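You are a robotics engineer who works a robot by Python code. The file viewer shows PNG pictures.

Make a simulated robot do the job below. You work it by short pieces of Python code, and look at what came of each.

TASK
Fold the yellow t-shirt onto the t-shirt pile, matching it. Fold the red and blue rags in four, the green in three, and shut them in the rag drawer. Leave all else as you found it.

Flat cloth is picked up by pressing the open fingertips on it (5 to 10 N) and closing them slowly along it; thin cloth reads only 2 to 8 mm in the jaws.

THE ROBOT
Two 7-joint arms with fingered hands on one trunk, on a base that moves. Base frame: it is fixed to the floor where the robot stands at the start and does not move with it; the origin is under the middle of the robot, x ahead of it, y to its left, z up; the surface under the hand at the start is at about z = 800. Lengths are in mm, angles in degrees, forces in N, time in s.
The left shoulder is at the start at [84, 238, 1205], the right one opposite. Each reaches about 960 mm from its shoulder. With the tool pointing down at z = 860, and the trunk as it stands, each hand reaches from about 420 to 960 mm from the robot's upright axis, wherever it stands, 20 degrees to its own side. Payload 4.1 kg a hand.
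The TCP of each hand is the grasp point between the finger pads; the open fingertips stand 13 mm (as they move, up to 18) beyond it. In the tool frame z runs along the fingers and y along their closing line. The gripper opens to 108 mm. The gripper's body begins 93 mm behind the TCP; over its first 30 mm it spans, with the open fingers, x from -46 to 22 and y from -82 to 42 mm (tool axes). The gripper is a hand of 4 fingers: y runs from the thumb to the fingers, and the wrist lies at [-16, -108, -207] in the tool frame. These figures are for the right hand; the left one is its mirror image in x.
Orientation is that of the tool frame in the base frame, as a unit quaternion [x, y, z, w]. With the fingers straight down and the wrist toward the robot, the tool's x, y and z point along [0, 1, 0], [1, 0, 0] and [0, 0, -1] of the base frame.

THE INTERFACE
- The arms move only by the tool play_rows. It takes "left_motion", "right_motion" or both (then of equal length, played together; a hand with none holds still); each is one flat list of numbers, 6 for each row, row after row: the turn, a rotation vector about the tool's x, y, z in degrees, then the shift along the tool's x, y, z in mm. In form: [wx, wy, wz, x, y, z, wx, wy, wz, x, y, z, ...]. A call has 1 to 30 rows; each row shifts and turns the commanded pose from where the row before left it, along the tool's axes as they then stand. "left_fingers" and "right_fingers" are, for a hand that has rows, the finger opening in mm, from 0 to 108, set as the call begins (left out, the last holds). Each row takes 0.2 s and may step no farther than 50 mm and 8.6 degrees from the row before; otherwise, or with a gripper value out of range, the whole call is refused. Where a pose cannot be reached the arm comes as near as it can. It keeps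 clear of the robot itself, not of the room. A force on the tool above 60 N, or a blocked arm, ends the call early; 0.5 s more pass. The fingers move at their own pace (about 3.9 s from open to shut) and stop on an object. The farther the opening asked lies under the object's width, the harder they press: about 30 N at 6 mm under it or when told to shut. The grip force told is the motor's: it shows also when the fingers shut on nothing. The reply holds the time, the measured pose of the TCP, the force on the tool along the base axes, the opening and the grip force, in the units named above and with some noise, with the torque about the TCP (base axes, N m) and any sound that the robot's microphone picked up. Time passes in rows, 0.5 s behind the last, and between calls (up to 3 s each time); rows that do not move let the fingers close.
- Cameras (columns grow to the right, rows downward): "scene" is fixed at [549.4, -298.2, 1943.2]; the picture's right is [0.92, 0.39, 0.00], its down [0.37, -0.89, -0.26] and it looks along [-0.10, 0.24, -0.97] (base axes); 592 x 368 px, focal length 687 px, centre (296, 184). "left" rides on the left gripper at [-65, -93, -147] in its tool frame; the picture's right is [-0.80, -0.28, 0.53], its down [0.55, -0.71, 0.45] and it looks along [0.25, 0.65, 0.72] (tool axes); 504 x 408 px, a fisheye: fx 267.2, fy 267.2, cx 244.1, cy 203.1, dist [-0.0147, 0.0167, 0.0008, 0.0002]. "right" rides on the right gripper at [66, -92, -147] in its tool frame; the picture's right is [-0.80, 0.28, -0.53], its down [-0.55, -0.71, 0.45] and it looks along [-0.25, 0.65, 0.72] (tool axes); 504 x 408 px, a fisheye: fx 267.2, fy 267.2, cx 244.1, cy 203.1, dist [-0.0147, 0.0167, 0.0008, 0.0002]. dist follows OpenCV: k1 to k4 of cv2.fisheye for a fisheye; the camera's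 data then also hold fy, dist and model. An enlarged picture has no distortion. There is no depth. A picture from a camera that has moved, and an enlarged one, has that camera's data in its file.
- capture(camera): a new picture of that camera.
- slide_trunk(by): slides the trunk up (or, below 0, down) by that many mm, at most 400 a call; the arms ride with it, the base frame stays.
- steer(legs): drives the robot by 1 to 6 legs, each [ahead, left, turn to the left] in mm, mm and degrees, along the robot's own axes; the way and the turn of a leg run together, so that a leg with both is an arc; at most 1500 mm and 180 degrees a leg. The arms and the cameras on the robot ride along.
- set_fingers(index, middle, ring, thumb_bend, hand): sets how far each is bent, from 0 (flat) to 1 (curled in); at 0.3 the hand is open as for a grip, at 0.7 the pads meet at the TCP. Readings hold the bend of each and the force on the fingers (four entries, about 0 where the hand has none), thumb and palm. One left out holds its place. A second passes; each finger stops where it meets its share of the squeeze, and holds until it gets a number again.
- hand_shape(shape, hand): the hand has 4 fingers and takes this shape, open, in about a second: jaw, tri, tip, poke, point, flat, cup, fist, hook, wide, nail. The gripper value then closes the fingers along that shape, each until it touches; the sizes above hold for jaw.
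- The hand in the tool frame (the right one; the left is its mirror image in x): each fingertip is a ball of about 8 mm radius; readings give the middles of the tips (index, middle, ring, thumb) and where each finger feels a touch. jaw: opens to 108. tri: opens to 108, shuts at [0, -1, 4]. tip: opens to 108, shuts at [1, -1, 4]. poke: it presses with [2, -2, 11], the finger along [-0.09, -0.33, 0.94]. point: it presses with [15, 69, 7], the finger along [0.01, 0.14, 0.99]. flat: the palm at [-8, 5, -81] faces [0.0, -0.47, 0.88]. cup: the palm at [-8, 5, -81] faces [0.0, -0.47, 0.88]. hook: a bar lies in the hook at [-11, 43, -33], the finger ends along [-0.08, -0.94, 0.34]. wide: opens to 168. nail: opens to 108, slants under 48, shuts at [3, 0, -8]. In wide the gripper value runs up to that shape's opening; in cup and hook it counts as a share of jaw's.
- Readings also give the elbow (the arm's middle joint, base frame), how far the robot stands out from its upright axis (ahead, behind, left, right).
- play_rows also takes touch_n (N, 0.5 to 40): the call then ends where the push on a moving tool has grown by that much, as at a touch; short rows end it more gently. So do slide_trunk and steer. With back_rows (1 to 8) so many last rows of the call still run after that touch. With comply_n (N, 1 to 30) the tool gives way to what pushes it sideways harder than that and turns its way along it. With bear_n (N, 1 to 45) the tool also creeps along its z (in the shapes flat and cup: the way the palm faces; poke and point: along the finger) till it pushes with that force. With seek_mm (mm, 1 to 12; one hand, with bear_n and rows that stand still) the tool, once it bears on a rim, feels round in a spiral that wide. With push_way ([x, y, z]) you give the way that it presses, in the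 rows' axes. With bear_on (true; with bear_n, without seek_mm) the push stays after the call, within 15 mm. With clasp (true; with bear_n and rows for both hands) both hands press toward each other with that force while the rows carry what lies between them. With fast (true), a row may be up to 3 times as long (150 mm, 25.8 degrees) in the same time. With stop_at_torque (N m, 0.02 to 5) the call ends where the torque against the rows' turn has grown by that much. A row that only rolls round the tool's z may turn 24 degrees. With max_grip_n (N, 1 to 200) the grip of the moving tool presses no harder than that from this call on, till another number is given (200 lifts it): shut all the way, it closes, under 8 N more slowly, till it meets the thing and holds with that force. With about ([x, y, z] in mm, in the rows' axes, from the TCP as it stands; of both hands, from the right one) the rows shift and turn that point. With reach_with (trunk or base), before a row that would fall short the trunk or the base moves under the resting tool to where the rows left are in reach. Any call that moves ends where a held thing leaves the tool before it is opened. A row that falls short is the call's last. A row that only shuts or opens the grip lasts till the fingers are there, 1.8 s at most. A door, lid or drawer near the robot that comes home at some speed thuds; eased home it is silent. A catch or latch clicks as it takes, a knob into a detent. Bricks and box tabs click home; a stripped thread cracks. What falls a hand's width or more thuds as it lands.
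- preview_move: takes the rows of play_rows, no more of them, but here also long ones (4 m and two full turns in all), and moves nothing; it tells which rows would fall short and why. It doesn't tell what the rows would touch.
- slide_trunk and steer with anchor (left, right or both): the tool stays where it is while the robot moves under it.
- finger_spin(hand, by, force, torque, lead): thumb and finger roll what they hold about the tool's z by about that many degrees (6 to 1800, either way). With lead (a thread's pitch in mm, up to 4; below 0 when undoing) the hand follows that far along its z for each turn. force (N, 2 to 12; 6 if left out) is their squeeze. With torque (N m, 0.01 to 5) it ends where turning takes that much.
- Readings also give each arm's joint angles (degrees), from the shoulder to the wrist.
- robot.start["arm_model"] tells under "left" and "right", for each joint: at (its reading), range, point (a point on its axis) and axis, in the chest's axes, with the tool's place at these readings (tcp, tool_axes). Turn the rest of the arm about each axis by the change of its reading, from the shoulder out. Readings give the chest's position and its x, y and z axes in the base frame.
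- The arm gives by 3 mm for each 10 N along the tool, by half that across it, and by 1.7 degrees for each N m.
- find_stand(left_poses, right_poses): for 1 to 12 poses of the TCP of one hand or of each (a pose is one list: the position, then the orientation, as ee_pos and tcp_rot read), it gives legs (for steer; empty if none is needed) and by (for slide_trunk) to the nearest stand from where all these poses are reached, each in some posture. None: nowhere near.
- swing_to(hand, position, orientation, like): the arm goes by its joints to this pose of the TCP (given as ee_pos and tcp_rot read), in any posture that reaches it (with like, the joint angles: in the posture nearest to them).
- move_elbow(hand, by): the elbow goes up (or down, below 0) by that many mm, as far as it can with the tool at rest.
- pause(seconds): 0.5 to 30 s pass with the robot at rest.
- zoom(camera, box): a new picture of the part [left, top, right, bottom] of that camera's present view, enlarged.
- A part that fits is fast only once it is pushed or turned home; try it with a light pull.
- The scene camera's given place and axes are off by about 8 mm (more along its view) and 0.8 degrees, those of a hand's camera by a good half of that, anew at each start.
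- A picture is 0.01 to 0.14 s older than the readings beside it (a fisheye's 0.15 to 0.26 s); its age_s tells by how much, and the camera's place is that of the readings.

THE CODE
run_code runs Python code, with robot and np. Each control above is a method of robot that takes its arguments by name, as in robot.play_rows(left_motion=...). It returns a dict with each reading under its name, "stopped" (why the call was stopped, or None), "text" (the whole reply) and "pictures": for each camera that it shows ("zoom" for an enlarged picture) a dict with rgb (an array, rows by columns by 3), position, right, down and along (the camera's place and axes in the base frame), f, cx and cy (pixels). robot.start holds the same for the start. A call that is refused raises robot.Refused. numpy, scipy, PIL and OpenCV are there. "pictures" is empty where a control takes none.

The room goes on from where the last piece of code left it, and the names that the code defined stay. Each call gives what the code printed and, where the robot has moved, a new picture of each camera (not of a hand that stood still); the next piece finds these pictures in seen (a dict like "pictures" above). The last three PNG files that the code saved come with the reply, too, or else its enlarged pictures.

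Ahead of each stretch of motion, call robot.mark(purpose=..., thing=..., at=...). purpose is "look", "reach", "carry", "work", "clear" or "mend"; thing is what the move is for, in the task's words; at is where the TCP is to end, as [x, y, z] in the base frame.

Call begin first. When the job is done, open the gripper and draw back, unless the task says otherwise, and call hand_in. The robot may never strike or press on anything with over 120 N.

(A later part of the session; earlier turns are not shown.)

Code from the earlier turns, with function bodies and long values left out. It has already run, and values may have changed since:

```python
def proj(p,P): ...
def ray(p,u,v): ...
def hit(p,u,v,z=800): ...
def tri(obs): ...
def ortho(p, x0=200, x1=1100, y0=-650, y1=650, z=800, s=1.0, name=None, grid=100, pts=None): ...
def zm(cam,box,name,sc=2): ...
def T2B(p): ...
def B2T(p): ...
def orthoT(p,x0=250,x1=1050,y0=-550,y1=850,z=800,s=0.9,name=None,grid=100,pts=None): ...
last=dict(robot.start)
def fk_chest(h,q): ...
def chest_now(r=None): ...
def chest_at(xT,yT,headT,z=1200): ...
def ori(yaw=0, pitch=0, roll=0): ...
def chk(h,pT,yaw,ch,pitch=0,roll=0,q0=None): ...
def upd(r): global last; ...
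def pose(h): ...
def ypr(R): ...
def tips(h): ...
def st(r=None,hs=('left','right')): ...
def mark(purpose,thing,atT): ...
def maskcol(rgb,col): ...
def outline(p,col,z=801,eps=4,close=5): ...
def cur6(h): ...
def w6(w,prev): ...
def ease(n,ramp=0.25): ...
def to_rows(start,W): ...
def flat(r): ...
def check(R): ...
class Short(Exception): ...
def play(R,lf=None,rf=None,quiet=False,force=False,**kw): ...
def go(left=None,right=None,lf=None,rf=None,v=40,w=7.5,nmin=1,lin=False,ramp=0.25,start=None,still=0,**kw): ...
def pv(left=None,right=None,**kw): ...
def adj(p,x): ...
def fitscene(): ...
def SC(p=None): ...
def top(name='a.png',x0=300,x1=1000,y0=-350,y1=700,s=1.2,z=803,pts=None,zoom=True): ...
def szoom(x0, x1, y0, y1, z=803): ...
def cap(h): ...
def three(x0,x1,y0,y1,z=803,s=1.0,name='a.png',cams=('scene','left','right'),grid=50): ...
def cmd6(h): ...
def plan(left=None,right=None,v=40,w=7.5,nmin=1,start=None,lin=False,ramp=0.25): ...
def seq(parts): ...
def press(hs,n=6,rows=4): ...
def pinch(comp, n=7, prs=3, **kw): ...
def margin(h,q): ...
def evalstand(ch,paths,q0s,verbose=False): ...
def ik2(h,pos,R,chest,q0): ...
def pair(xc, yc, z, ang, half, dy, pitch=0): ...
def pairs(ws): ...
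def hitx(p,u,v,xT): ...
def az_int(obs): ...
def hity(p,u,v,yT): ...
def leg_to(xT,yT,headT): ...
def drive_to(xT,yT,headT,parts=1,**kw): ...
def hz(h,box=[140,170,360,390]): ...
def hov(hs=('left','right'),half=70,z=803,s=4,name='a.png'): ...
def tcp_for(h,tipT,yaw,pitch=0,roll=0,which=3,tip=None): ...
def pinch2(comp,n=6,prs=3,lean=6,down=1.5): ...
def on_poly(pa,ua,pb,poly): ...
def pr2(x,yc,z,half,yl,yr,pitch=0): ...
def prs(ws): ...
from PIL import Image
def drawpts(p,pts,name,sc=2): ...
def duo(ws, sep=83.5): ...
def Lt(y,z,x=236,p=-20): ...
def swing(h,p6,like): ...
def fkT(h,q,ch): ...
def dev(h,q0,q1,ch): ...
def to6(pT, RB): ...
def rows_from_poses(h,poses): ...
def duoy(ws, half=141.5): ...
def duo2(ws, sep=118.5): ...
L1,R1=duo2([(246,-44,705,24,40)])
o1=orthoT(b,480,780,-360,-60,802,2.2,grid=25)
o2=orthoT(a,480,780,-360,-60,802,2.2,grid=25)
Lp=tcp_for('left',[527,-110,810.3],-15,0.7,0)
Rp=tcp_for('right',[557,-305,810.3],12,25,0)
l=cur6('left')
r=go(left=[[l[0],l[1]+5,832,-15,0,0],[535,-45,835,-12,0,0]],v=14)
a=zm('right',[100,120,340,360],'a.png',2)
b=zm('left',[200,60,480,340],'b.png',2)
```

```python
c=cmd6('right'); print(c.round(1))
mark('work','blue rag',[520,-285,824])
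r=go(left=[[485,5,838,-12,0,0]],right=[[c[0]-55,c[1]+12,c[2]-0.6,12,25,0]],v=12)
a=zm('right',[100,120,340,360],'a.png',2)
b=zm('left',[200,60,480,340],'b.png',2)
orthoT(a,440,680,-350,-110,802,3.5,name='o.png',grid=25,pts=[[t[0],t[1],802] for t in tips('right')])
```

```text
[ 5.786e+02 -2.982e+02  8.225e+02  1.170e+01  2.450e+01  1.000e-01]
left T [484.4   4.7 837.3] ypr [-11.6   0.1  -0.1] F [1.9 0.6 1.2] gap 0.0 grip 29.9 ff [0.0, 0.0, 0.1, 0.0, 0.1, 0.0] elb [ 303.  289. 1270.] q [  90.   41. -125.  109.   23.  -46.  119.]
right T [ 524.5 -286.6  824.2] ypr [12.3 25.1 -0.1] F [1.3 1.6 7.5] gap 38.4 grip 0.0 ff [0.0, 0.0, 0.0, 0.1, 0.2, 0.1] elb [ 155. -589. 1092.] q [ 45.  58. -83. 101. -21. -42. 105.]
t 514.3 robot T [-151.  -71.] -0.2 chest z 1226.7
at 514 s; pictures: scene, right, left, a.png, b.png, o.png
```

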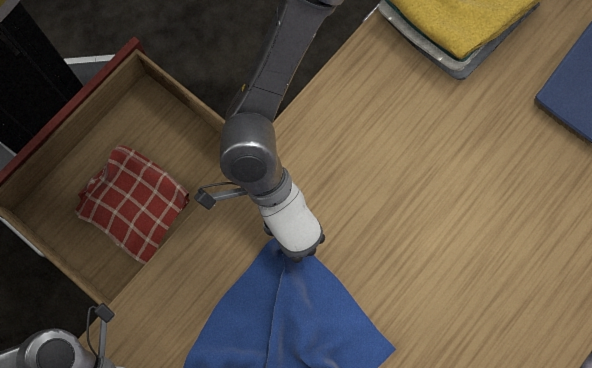

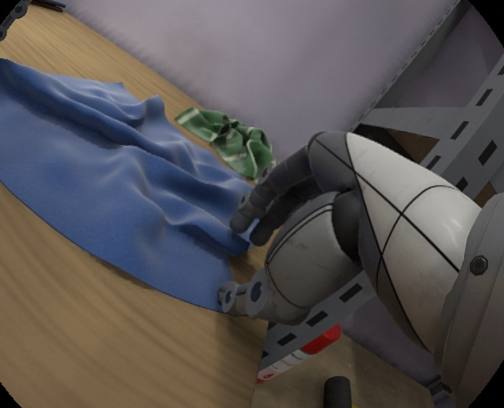

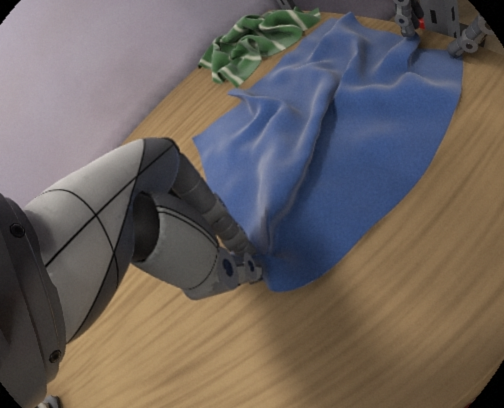

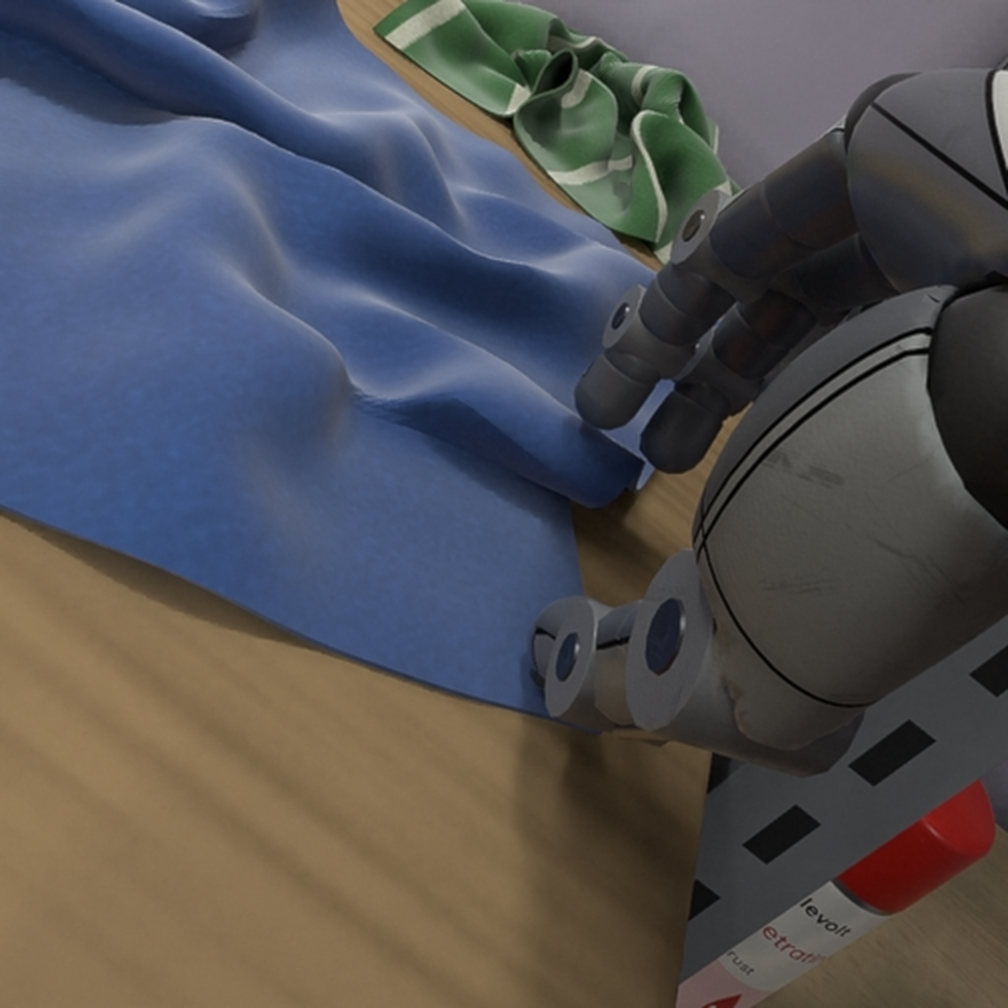

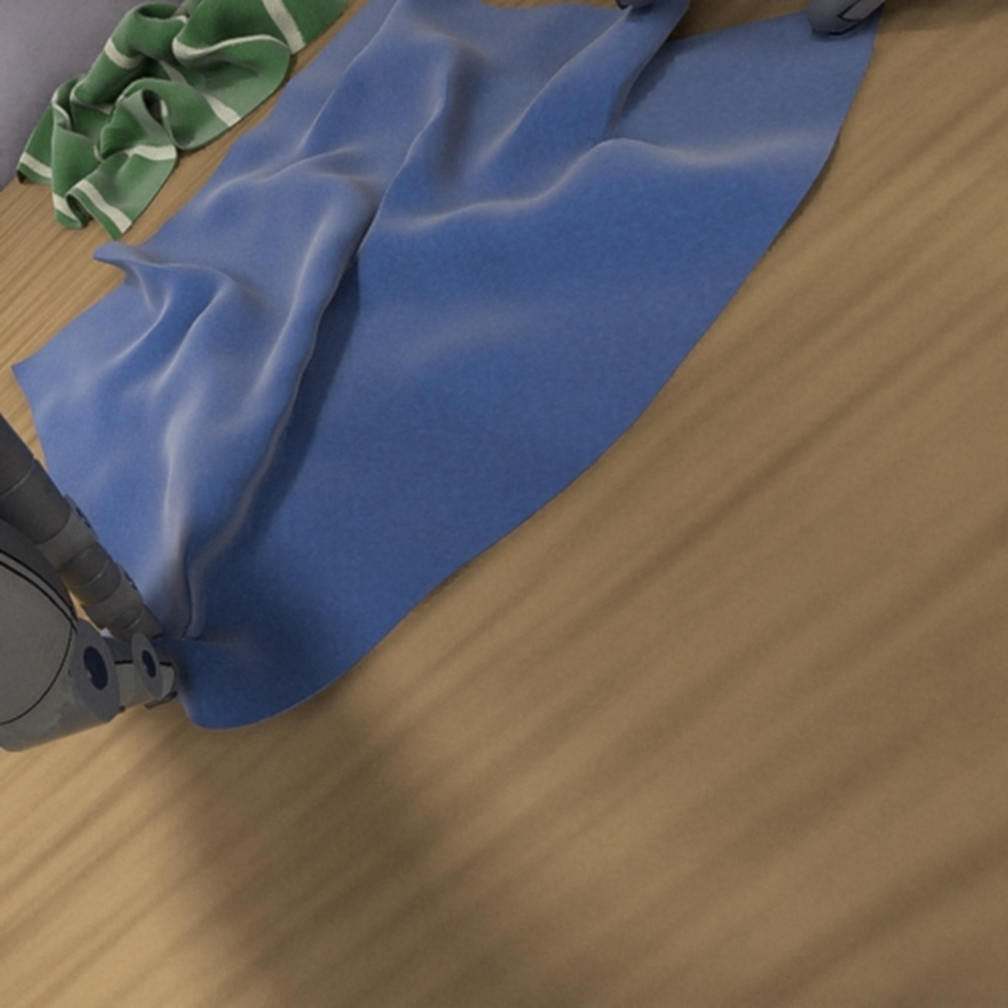

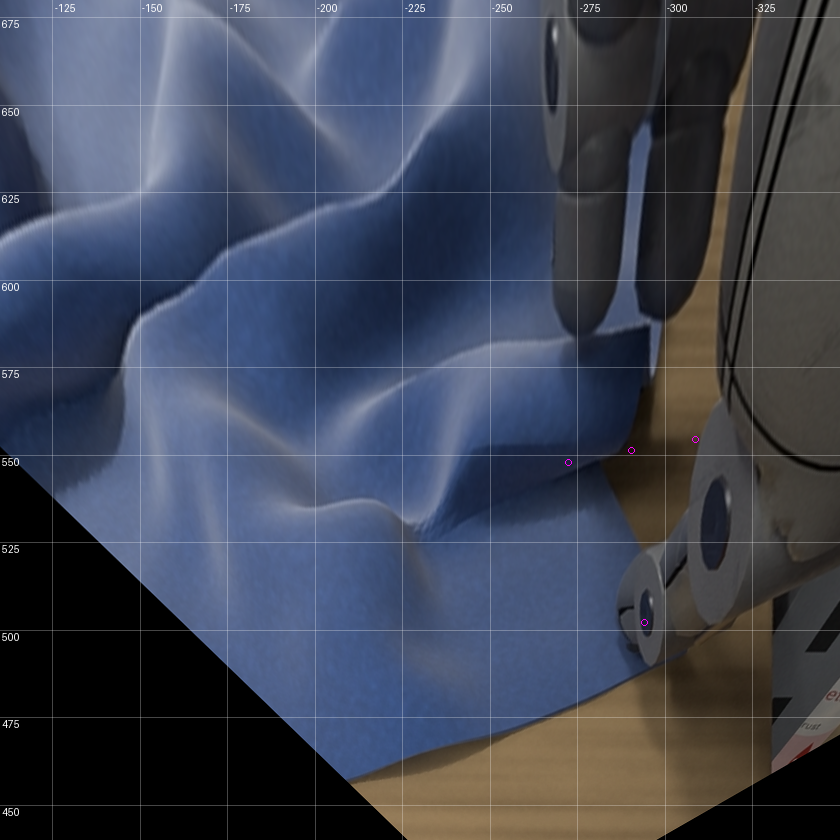

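```python
t0=tips('right')[3]; print(t0.round(1))
tp=[-1.0,-24.5,3.4]
W=[tcp_for('right',[t0[0]-32*f,t0[1]+22*f,t0[2]-2.2],12+50*f,25*(1-f)**0.7+1,0,tip=np.array(last['right_fingertips'][3])*(1-f)+np.array(tp)*f) for f in (0.33,0.66,1)]
print(np.round(W,1))
mark('reach','blue rag',W[-1][:3])
r=go(left=[[455,25,838,-12,0,0]],right=W,rf=31,v=12,w=6)
print(tips('right').round())
a=zm('right',[100,150,340,390],'a.png',2)
orthoT(a,420,600,-320,-160,802,4,name='o.png',grid=25,pts=[[t[0],t[1],802] for t in tips('right')])
```

```text
[ 502.1 -294.   809.5]
[[ 511.5 -273.7  819.5   28.5   19.9    0. ]
 [ 497.  -261.4  816.2   45.    12.7    0. ]
 [ 480.7 -250.   811.1   62.     1.     0. ]]
STOPPED: stopped in row 3 (right hand): the held thing left the tool; the commanded pose is now the measured one
  > stopped in row 3 (right hand): the held thing left the tool; the commanded pose is now the measured one
left T [479.8   7.9 837.7] ypr [-11.6   0.1  -0.1] F [1.2 0.6 0.9] gap 0.0 grip 29.8 ff [0.0, 0.0, 0.0, 0.1, 0.0, 0.0] elb [ 302.  293. 1270.] q [  90.   41. -125.  110.   22.  -46.  119.]
right T [ 516.2 -278.9  821.2] ypr [21.3 22.7  0. ] F [-0.   0.4  2.8] gap 26.4 grip 0.1 ff [0.0, 0.0, 0.1, 0.0, 0.0, 0.1] elb [ 154. -596. 1105.] q [ 46.  60. -84. 100. -21. -30. 103.]
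t 515.3 robot T [-151.  -71.] -0.2 chest z 1226.7
[[ 534. -263.  826.]
 [ 542. -280.  825.]
 [ 547. -297.  831.]
 [ 499. -286.  812.]]
at 515 s; pictures: scene, right, left, a.png, o.png
```

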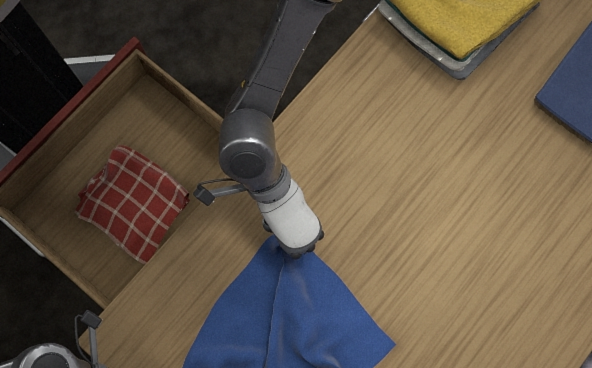

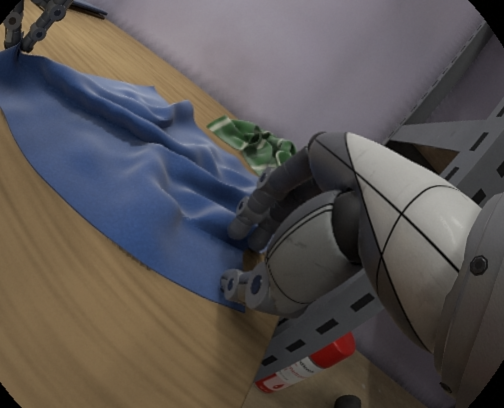

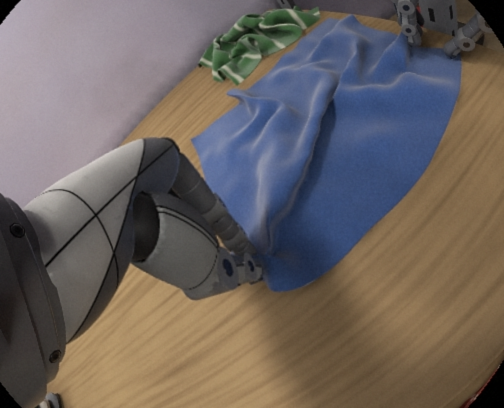

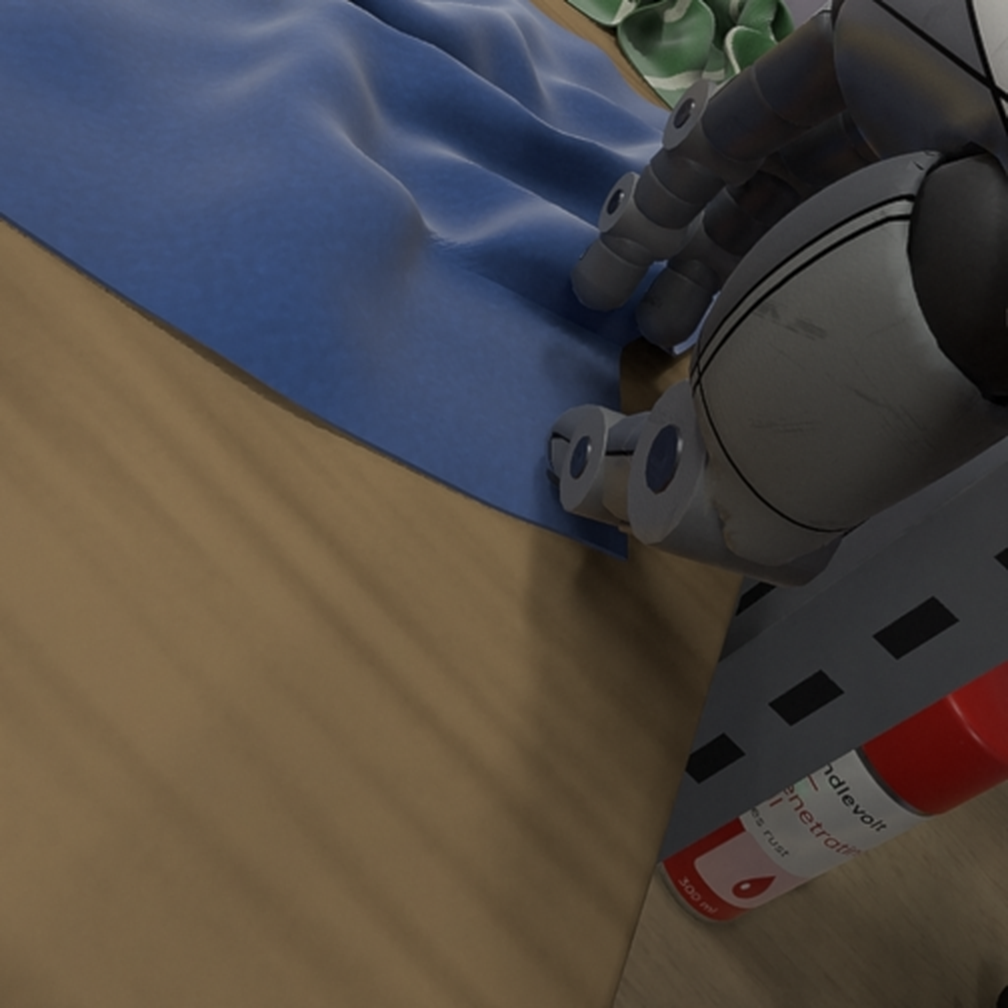

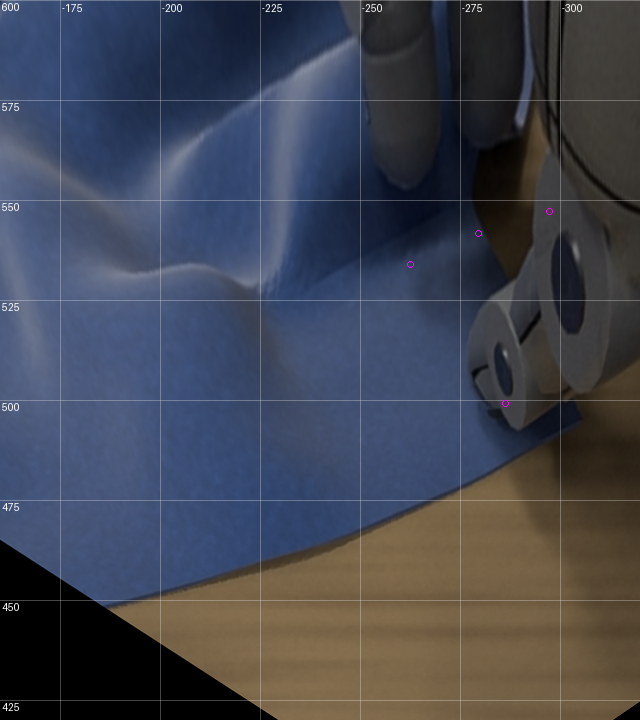

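```python
Rp=tcp_for('right',[501,-294,810.5],54,0.8,0,tip=[-1,-24.5,3.4]); print(np.round(Rp,1))
mark('reach','blue rag',Rp[:3])
r=go(right=[[Rp[0],Rp[1],821,40,10,0],Rp],rf=32,v=10,w=6)
r=pinch({'right':0},n=7.5)
rr=cur6('right')
mark('work','blue rag',[500,-262,860])
r=go(right=[[rr[0]-3,rr[1]+2,835,52,0,0],[500,-265,860,45,0,0]],left=[[485,8,860,-14,0,0]],v=14)
a=zm('right',[60,120,340,390],'a.png',2)
```

```text
[ 5.146e+02 -2.736e+02  8.142e+02  5.400e+01  8.000e-01  0.000e+00]
right T [ 515.3 -273.8  814.3] ypr [54.1  0.8 -0. ] F [ 2.2 -0.6  0.4] gap 29.6 grip 0.0 ff [0.1, 0.1, 0.0, 0.0, 0.0, 0.0] elb [ 251. -530. 1239.] q [  80.   55. -123.   87.    1.    7.   88.]
t 517.6 robot T [-151.  -71.] -0.2 chest z 1226.6
right T [ 515.2 -274.2  813.3] ypr [54.   0.8 -0.1] F [1.5 0.8 8.9] gap 0.0 grip 29.7 ff [0.0, 0.1, 0.1, 0.0, 0.0, 0.0] elb [ 252. -530. 1238.] q [  80.   55. -123.   86.    2.    7.   88.]
t 522.0 robot T [-151.  -71.] -0.2 chest z 1226.7
right tips [[509.0, -267.0, 809.0], [527.0, -280.0, 809.0], [538.0, -290.0, 814.0], [508.0, -281.0, 808.0]]
left T [485.7   8.5 860.2] ypr [-13.8  -0.2   0.1] F [1.5 1.9 0.2] gap 0.0 grip 30.1 ff [0.0, 0.1, 0.0, 0.0, 0.1, 0.1] elb [ 299.  297. 1290.] q [  93.   43. -125.  111.   24.  -44.  116.]
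right T [ 499.2 -265.1  860.5] ypr [45.  -0.   0.3] F [2.  1.6 1.7] gap 0.0 grip 29.8 ff [0.0, 0.0, 0.0, 0.1, 0.0, 0.0] elb [ 247. -531. 1294.] q [  90.   58. -129.   98.    4.   -4.   97.]
t 523.5 robot T [-151.  -71.] -0.2 chest z 1226.6
at 524 s; pictures: scene, right, left, a.png
```

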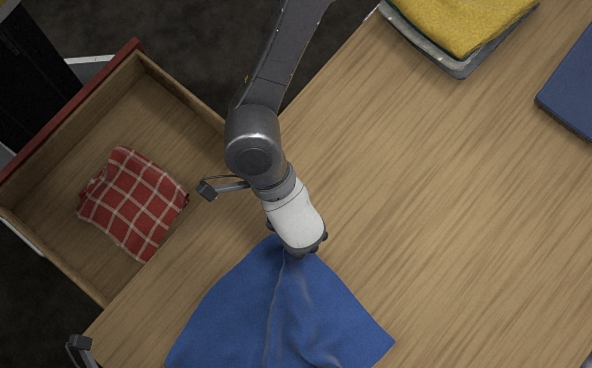

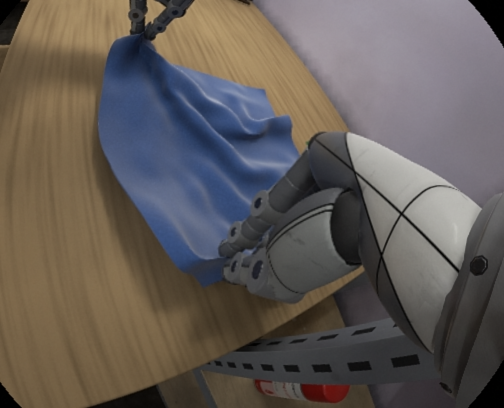

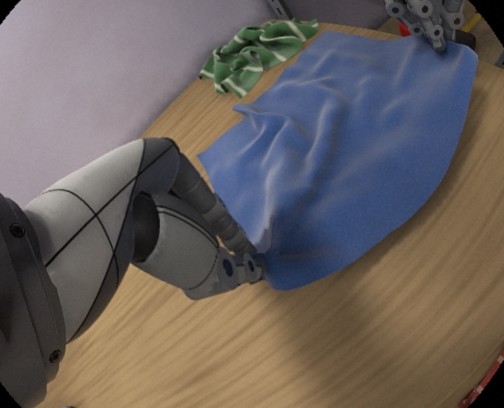

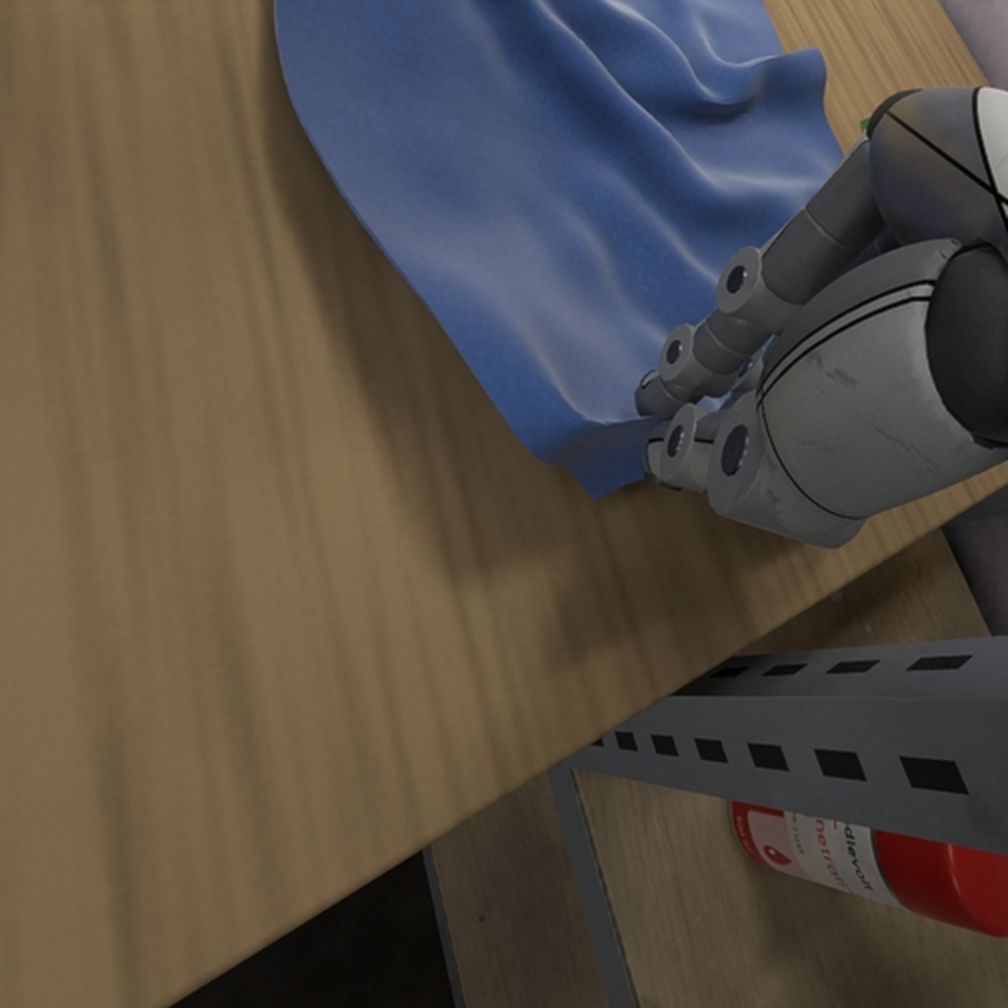

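```python
mark('work','blue rag',[620,-180,1190])
r=go([[505,30,920,-15,0,0],[560,80,1080,-15,0,0],[620,105,1190,-15,0,0]],[[510,-248,920,18,0,0],[560,-203,1080,15,0,0],[620,-180,1190,15,0,0]],v=30,still=3)
a=zm('left',[200,60,504,364],'a.png',2)
b=zm('right',[0,60,304,364],'b.png',2)
```

```text
left T [ 618.9  104.6 1190.1] ypr [-15.2   0.1  -0.2] F [1.3 1.5 0.3] gap 0.0 grip 30.5 ff [0.1, 0.0, 0.1, 0.0, 0.0, 0.0] elb [ 220.  320. 1463.] q [ 120.   56. -116.   93.   98.  -40.   46.]
right T [ 620.2 -178.3 1189.9] ypr [15.1  0.2 -0.4] F [1.  1.  0.9] gap 0.0 grip 30.2 ff [0.0, 0.1, 0.1, 0.0, 0.0, 0.0] elb [ 234. -409. 1476.] q [ 123.   47. -118.   91.   98.  -39.   52.]
t 529.5 robot T [-151.  -71.] -0.2 chest z 1226.2
at 530 s; pictures: scene, right, left, a.png, b.png
```

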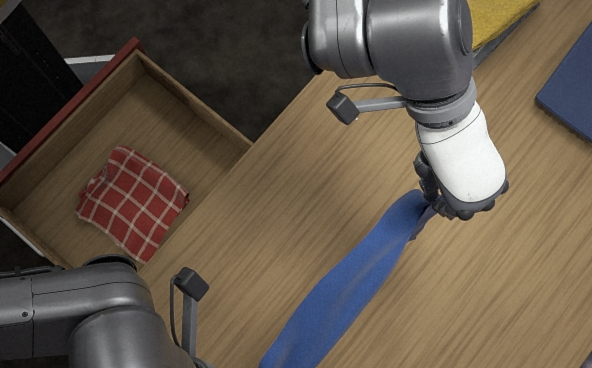

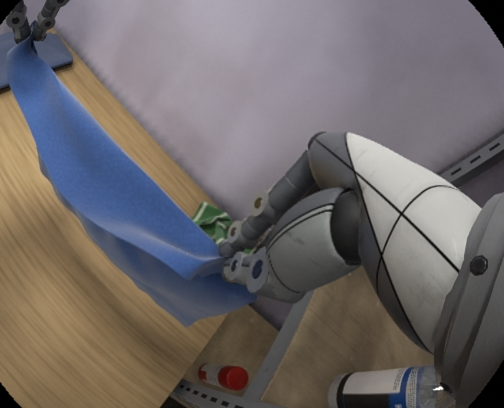

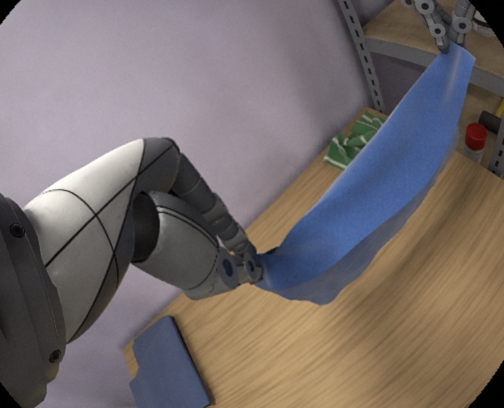

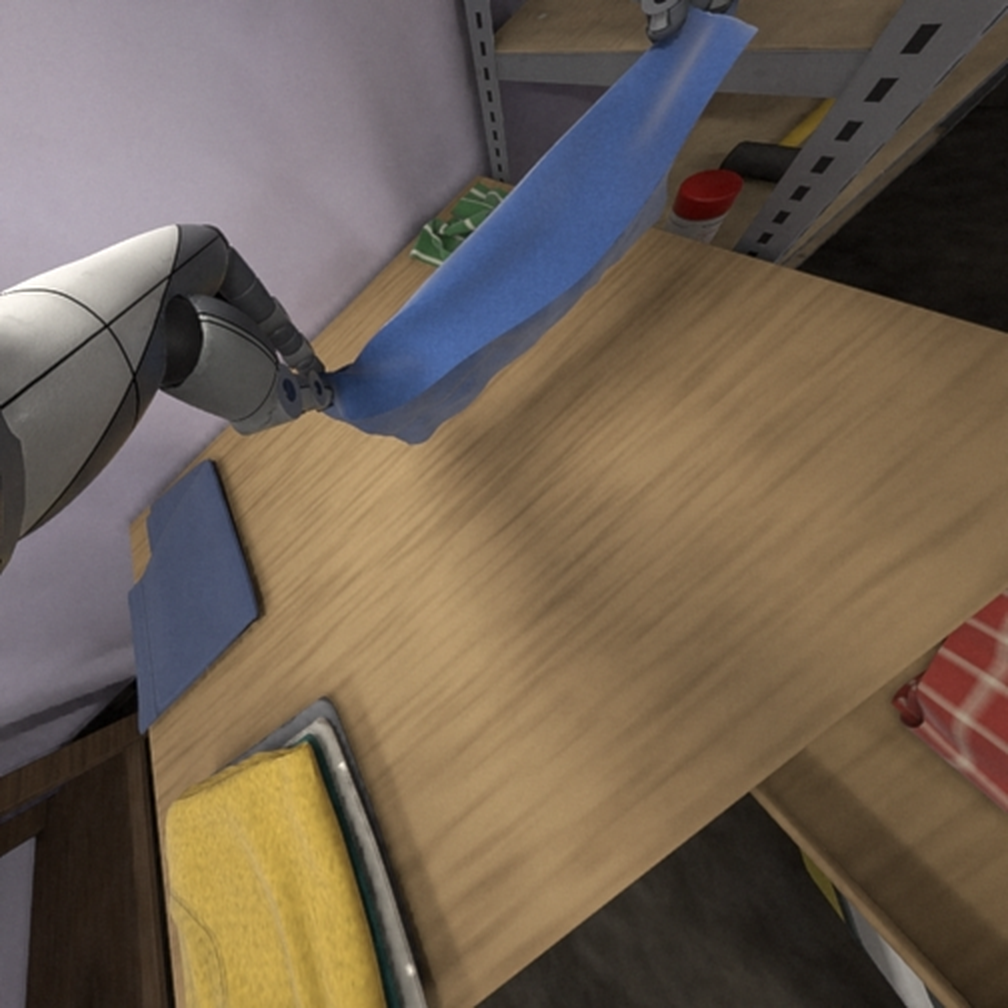

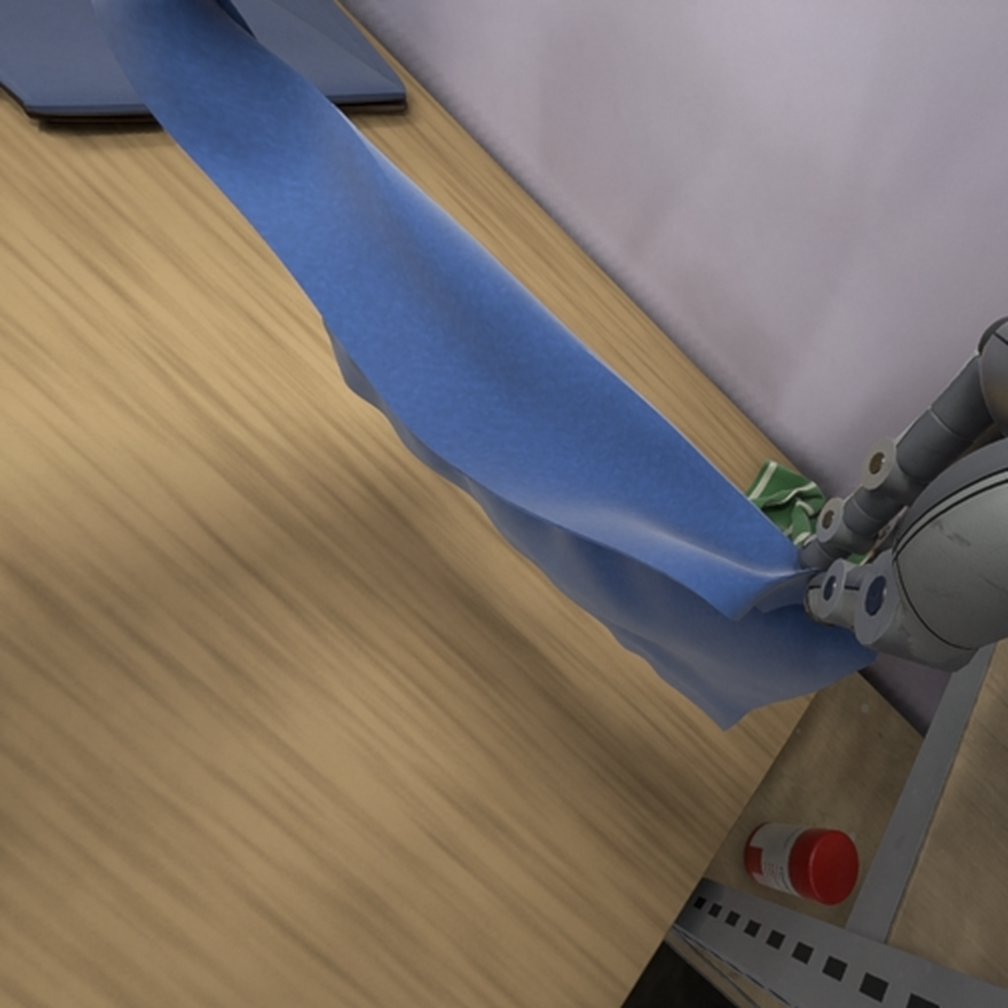

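```python
s2=SC(zm('scene',[330,170,470,290],'c.png',2))
for z in (860,900,940): print(z,'BL',B2T(hit(a,420/2,443/2,z)).round(),'BR',B2T(hit(b,725/2,730/2,z)).round(),'BL from right',B2T(hit(b,347/2,385/2,z)).round())
```

```text
860 BL [649. 120. 860.] BR [ 650. -262.  860.] BL from right [641. 147. 860.]
900 BL [637. 116. 900.] BR [ 638. -252.  900.] BL from right [631. 123. 900.]
940 BL [626. 111. 940.] BR [ 627. -241.  940.] BL from right [620. 100. 940.]
at 530 s; pictures: c.png
```

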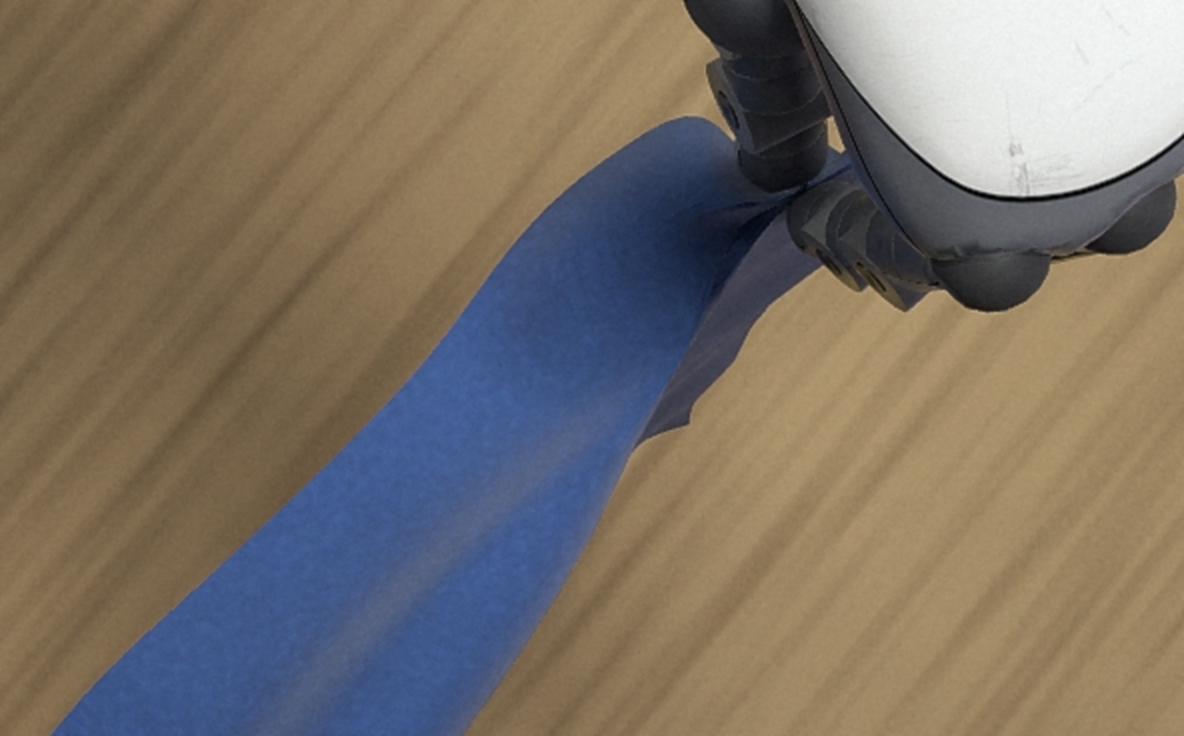

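```python
mark('work','blue rag',[405,-28,822])
L1,R1=prs([(690,112,1110,143,-15,15)])
L2,R2=prs([(688,112,1072,143,-15,15,0),(630,112,1012,143,-15,15,2),(520,112,912,143,-15,15,5),(445,112,845,143,-15,15,6),(408,112,824,143,-15,15,6)])
R=seq([dict(left=L1,right=R1,v=30),dict(left=L2,right=R2,v=21)])
print(len(R['left']),check(R)[0])
r=play(R)
z=szoom(300,760,-130,330); orthoT(z,300,760,-130,330,802,2.2,name='o.png',grid=50)
a=zm('left',[200,60,504,364],'a.png',2)
b=zm('right',[0,60,304,364],'b.png',2)
```

```text
36 []
left T [408.3 255.7 823.9] ypr [-14.9   5.9   0.2] F [2.1 1.1 1.8] gap 0.0 grip 30.6 ff [0.0, 0.0, 0.0, 0.1, 0.0, 0.0] elb [  94.  514. 1203.] q [ 50.  79. -96. 117.  -2. -33.  95.]
right T [406.5 -29.8 825.3] ypr [15.   5.8  0.1] F [0.1 1.1 1. ] gap 0.0 grip 29.9 ff [0.0, 0.1, 0.1, 0.2, 0.0, 0.0] elb [ 321. -347. 1229.] q [  88.   26. -122.  114.   17.  -64.  129.]
t 539.1 robot T [-151.  -71.] -0.2 chest z 1227.5
at 539 s; pictures: scene, right, left, o.png, a.png, b.png
```

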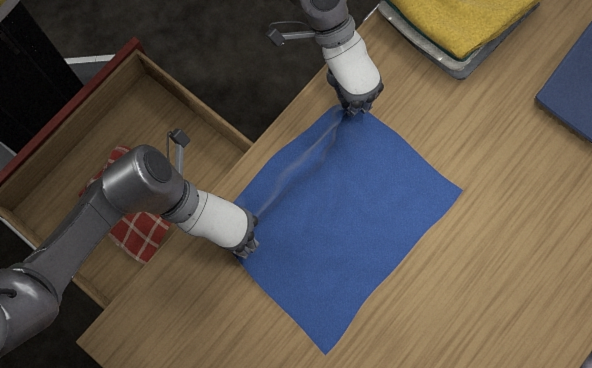

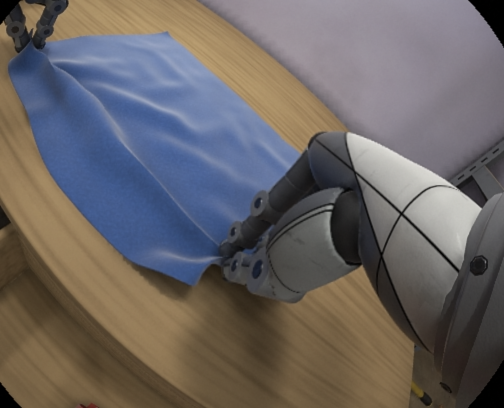

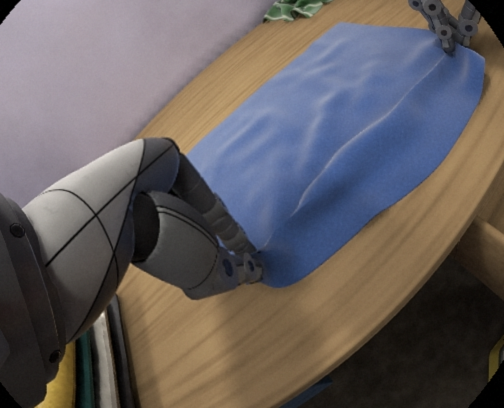

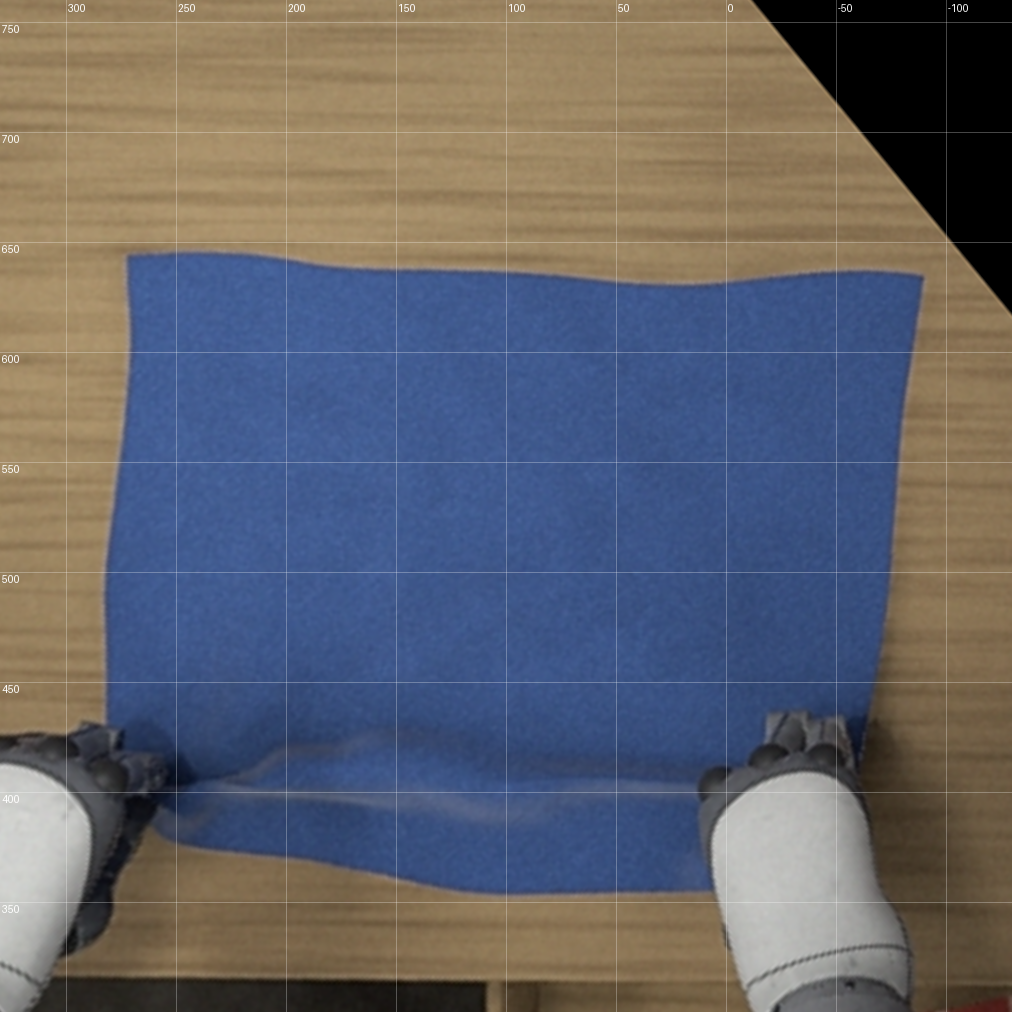

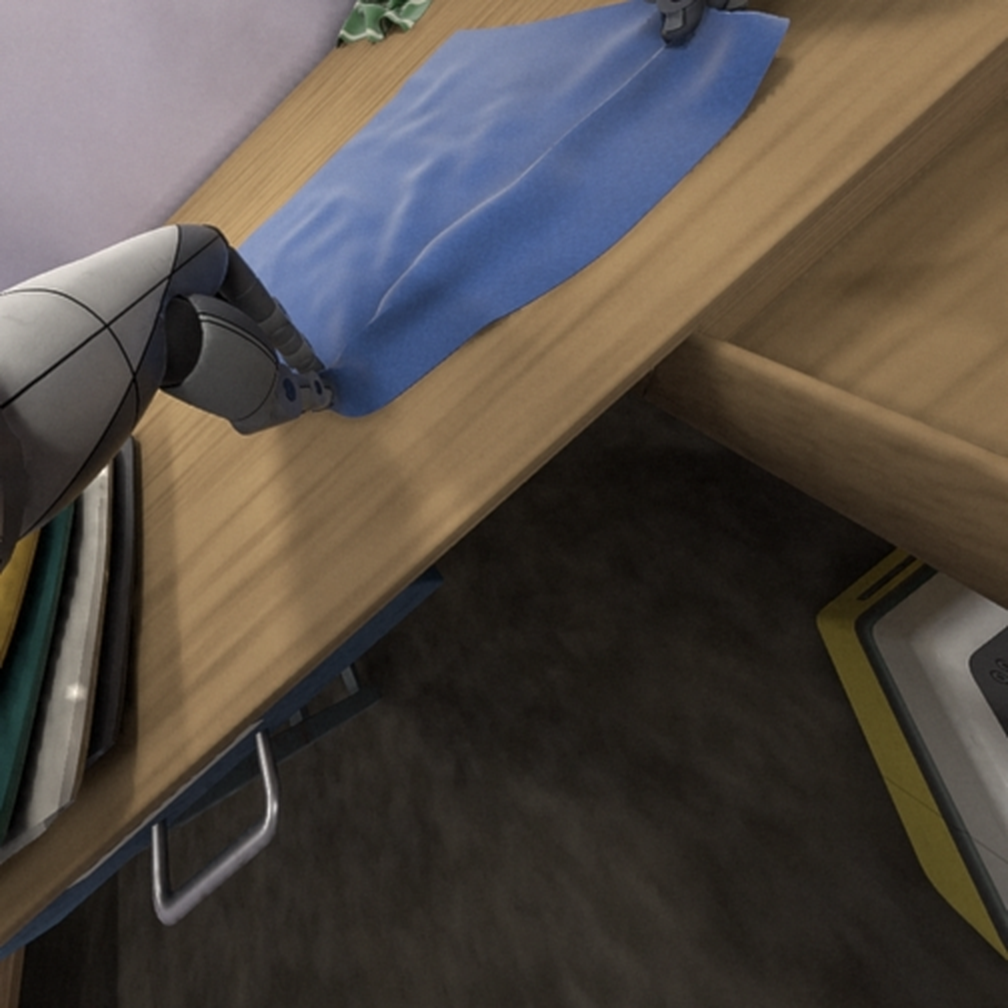

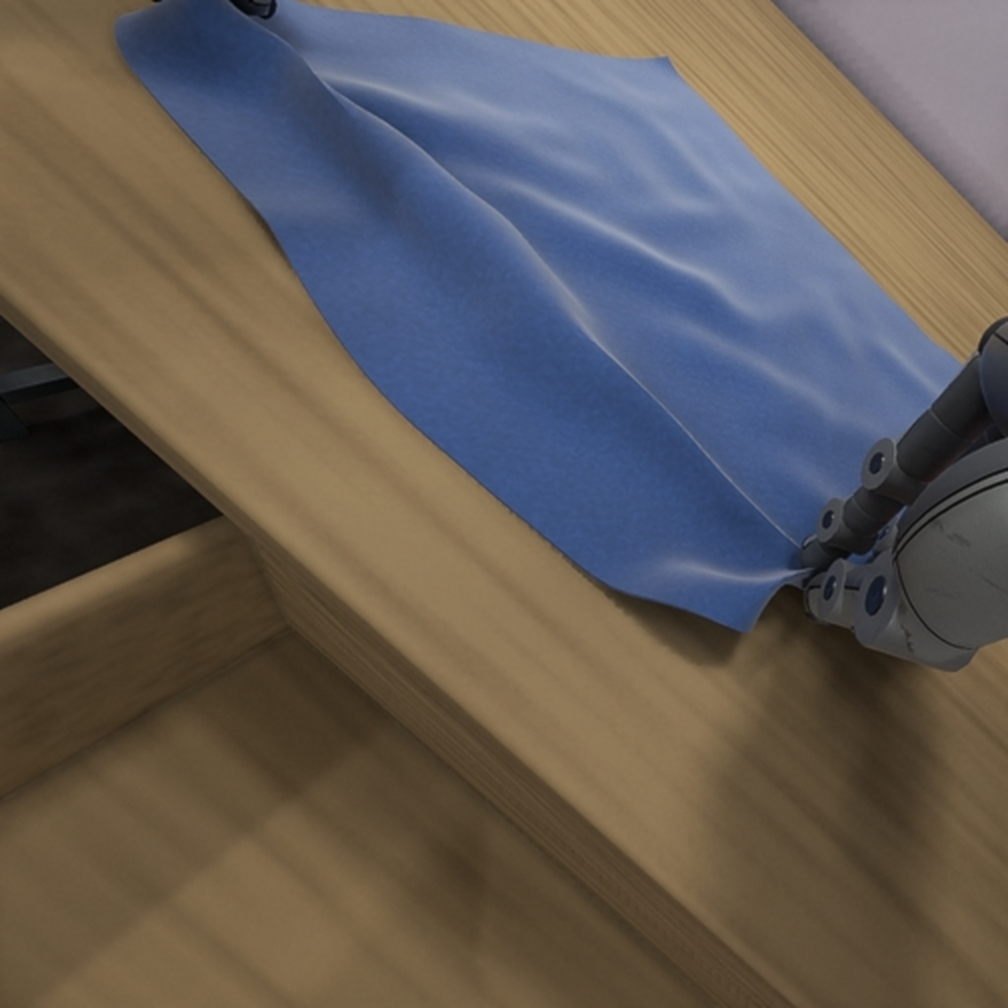

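```python
mark('clear','blue rag',[400,-70,885])
r=go([[406,256,822,-15,5,0]],[[405,-30,822,15,5,0]],lf=34,rf=34,nmin=2,still=3,quiet=True)
r=go([[392,268,832,-15,5,0],[405,290,885,-12,2,0]],[[392,-44,832,15,5,0],[405,-75,885,10,2,0]],lf=56,rf=56,v=22)
z=szoom(300,700,-130,330); orthoT(z,300,700,-130,330,802,2.4,name='o.png',grid=50)
a=zm('left',[200,100,504,404],'a.png',2)
b=zm('right',[0,100,304,404],'b.png',2)
```

```text
left T [404.7 290.4 885.1] ypr [-12.2   2.3   0.3] F [0.4 0.7 0.2] gap 56.8 grip 0.0 ff [0.0, 0.0, 0.0, 0.0, 0.0, 0.1] elb [  73.  524. 1265.] q [  61.   88. -100.  124.   15.  -32.   86.]
right T [404.6 -74.8 885.2] ypr [9.9 1.8 0.1] F [0.9 0.4 1. ] gap 55.6 grip 0.0 ff [0.1, 0.0, 0.0, 0.0, 0.0, 0.1] elb [ 313. -384. 1295.] q [  96.   35. -122.  123.   27.  -63.  128.]
t 542.3 robot T [-151.  -71.] -0.2 chest z 1226.3
at 542 s; pictures: scene, right, left, o.png, a.png, b.png
```

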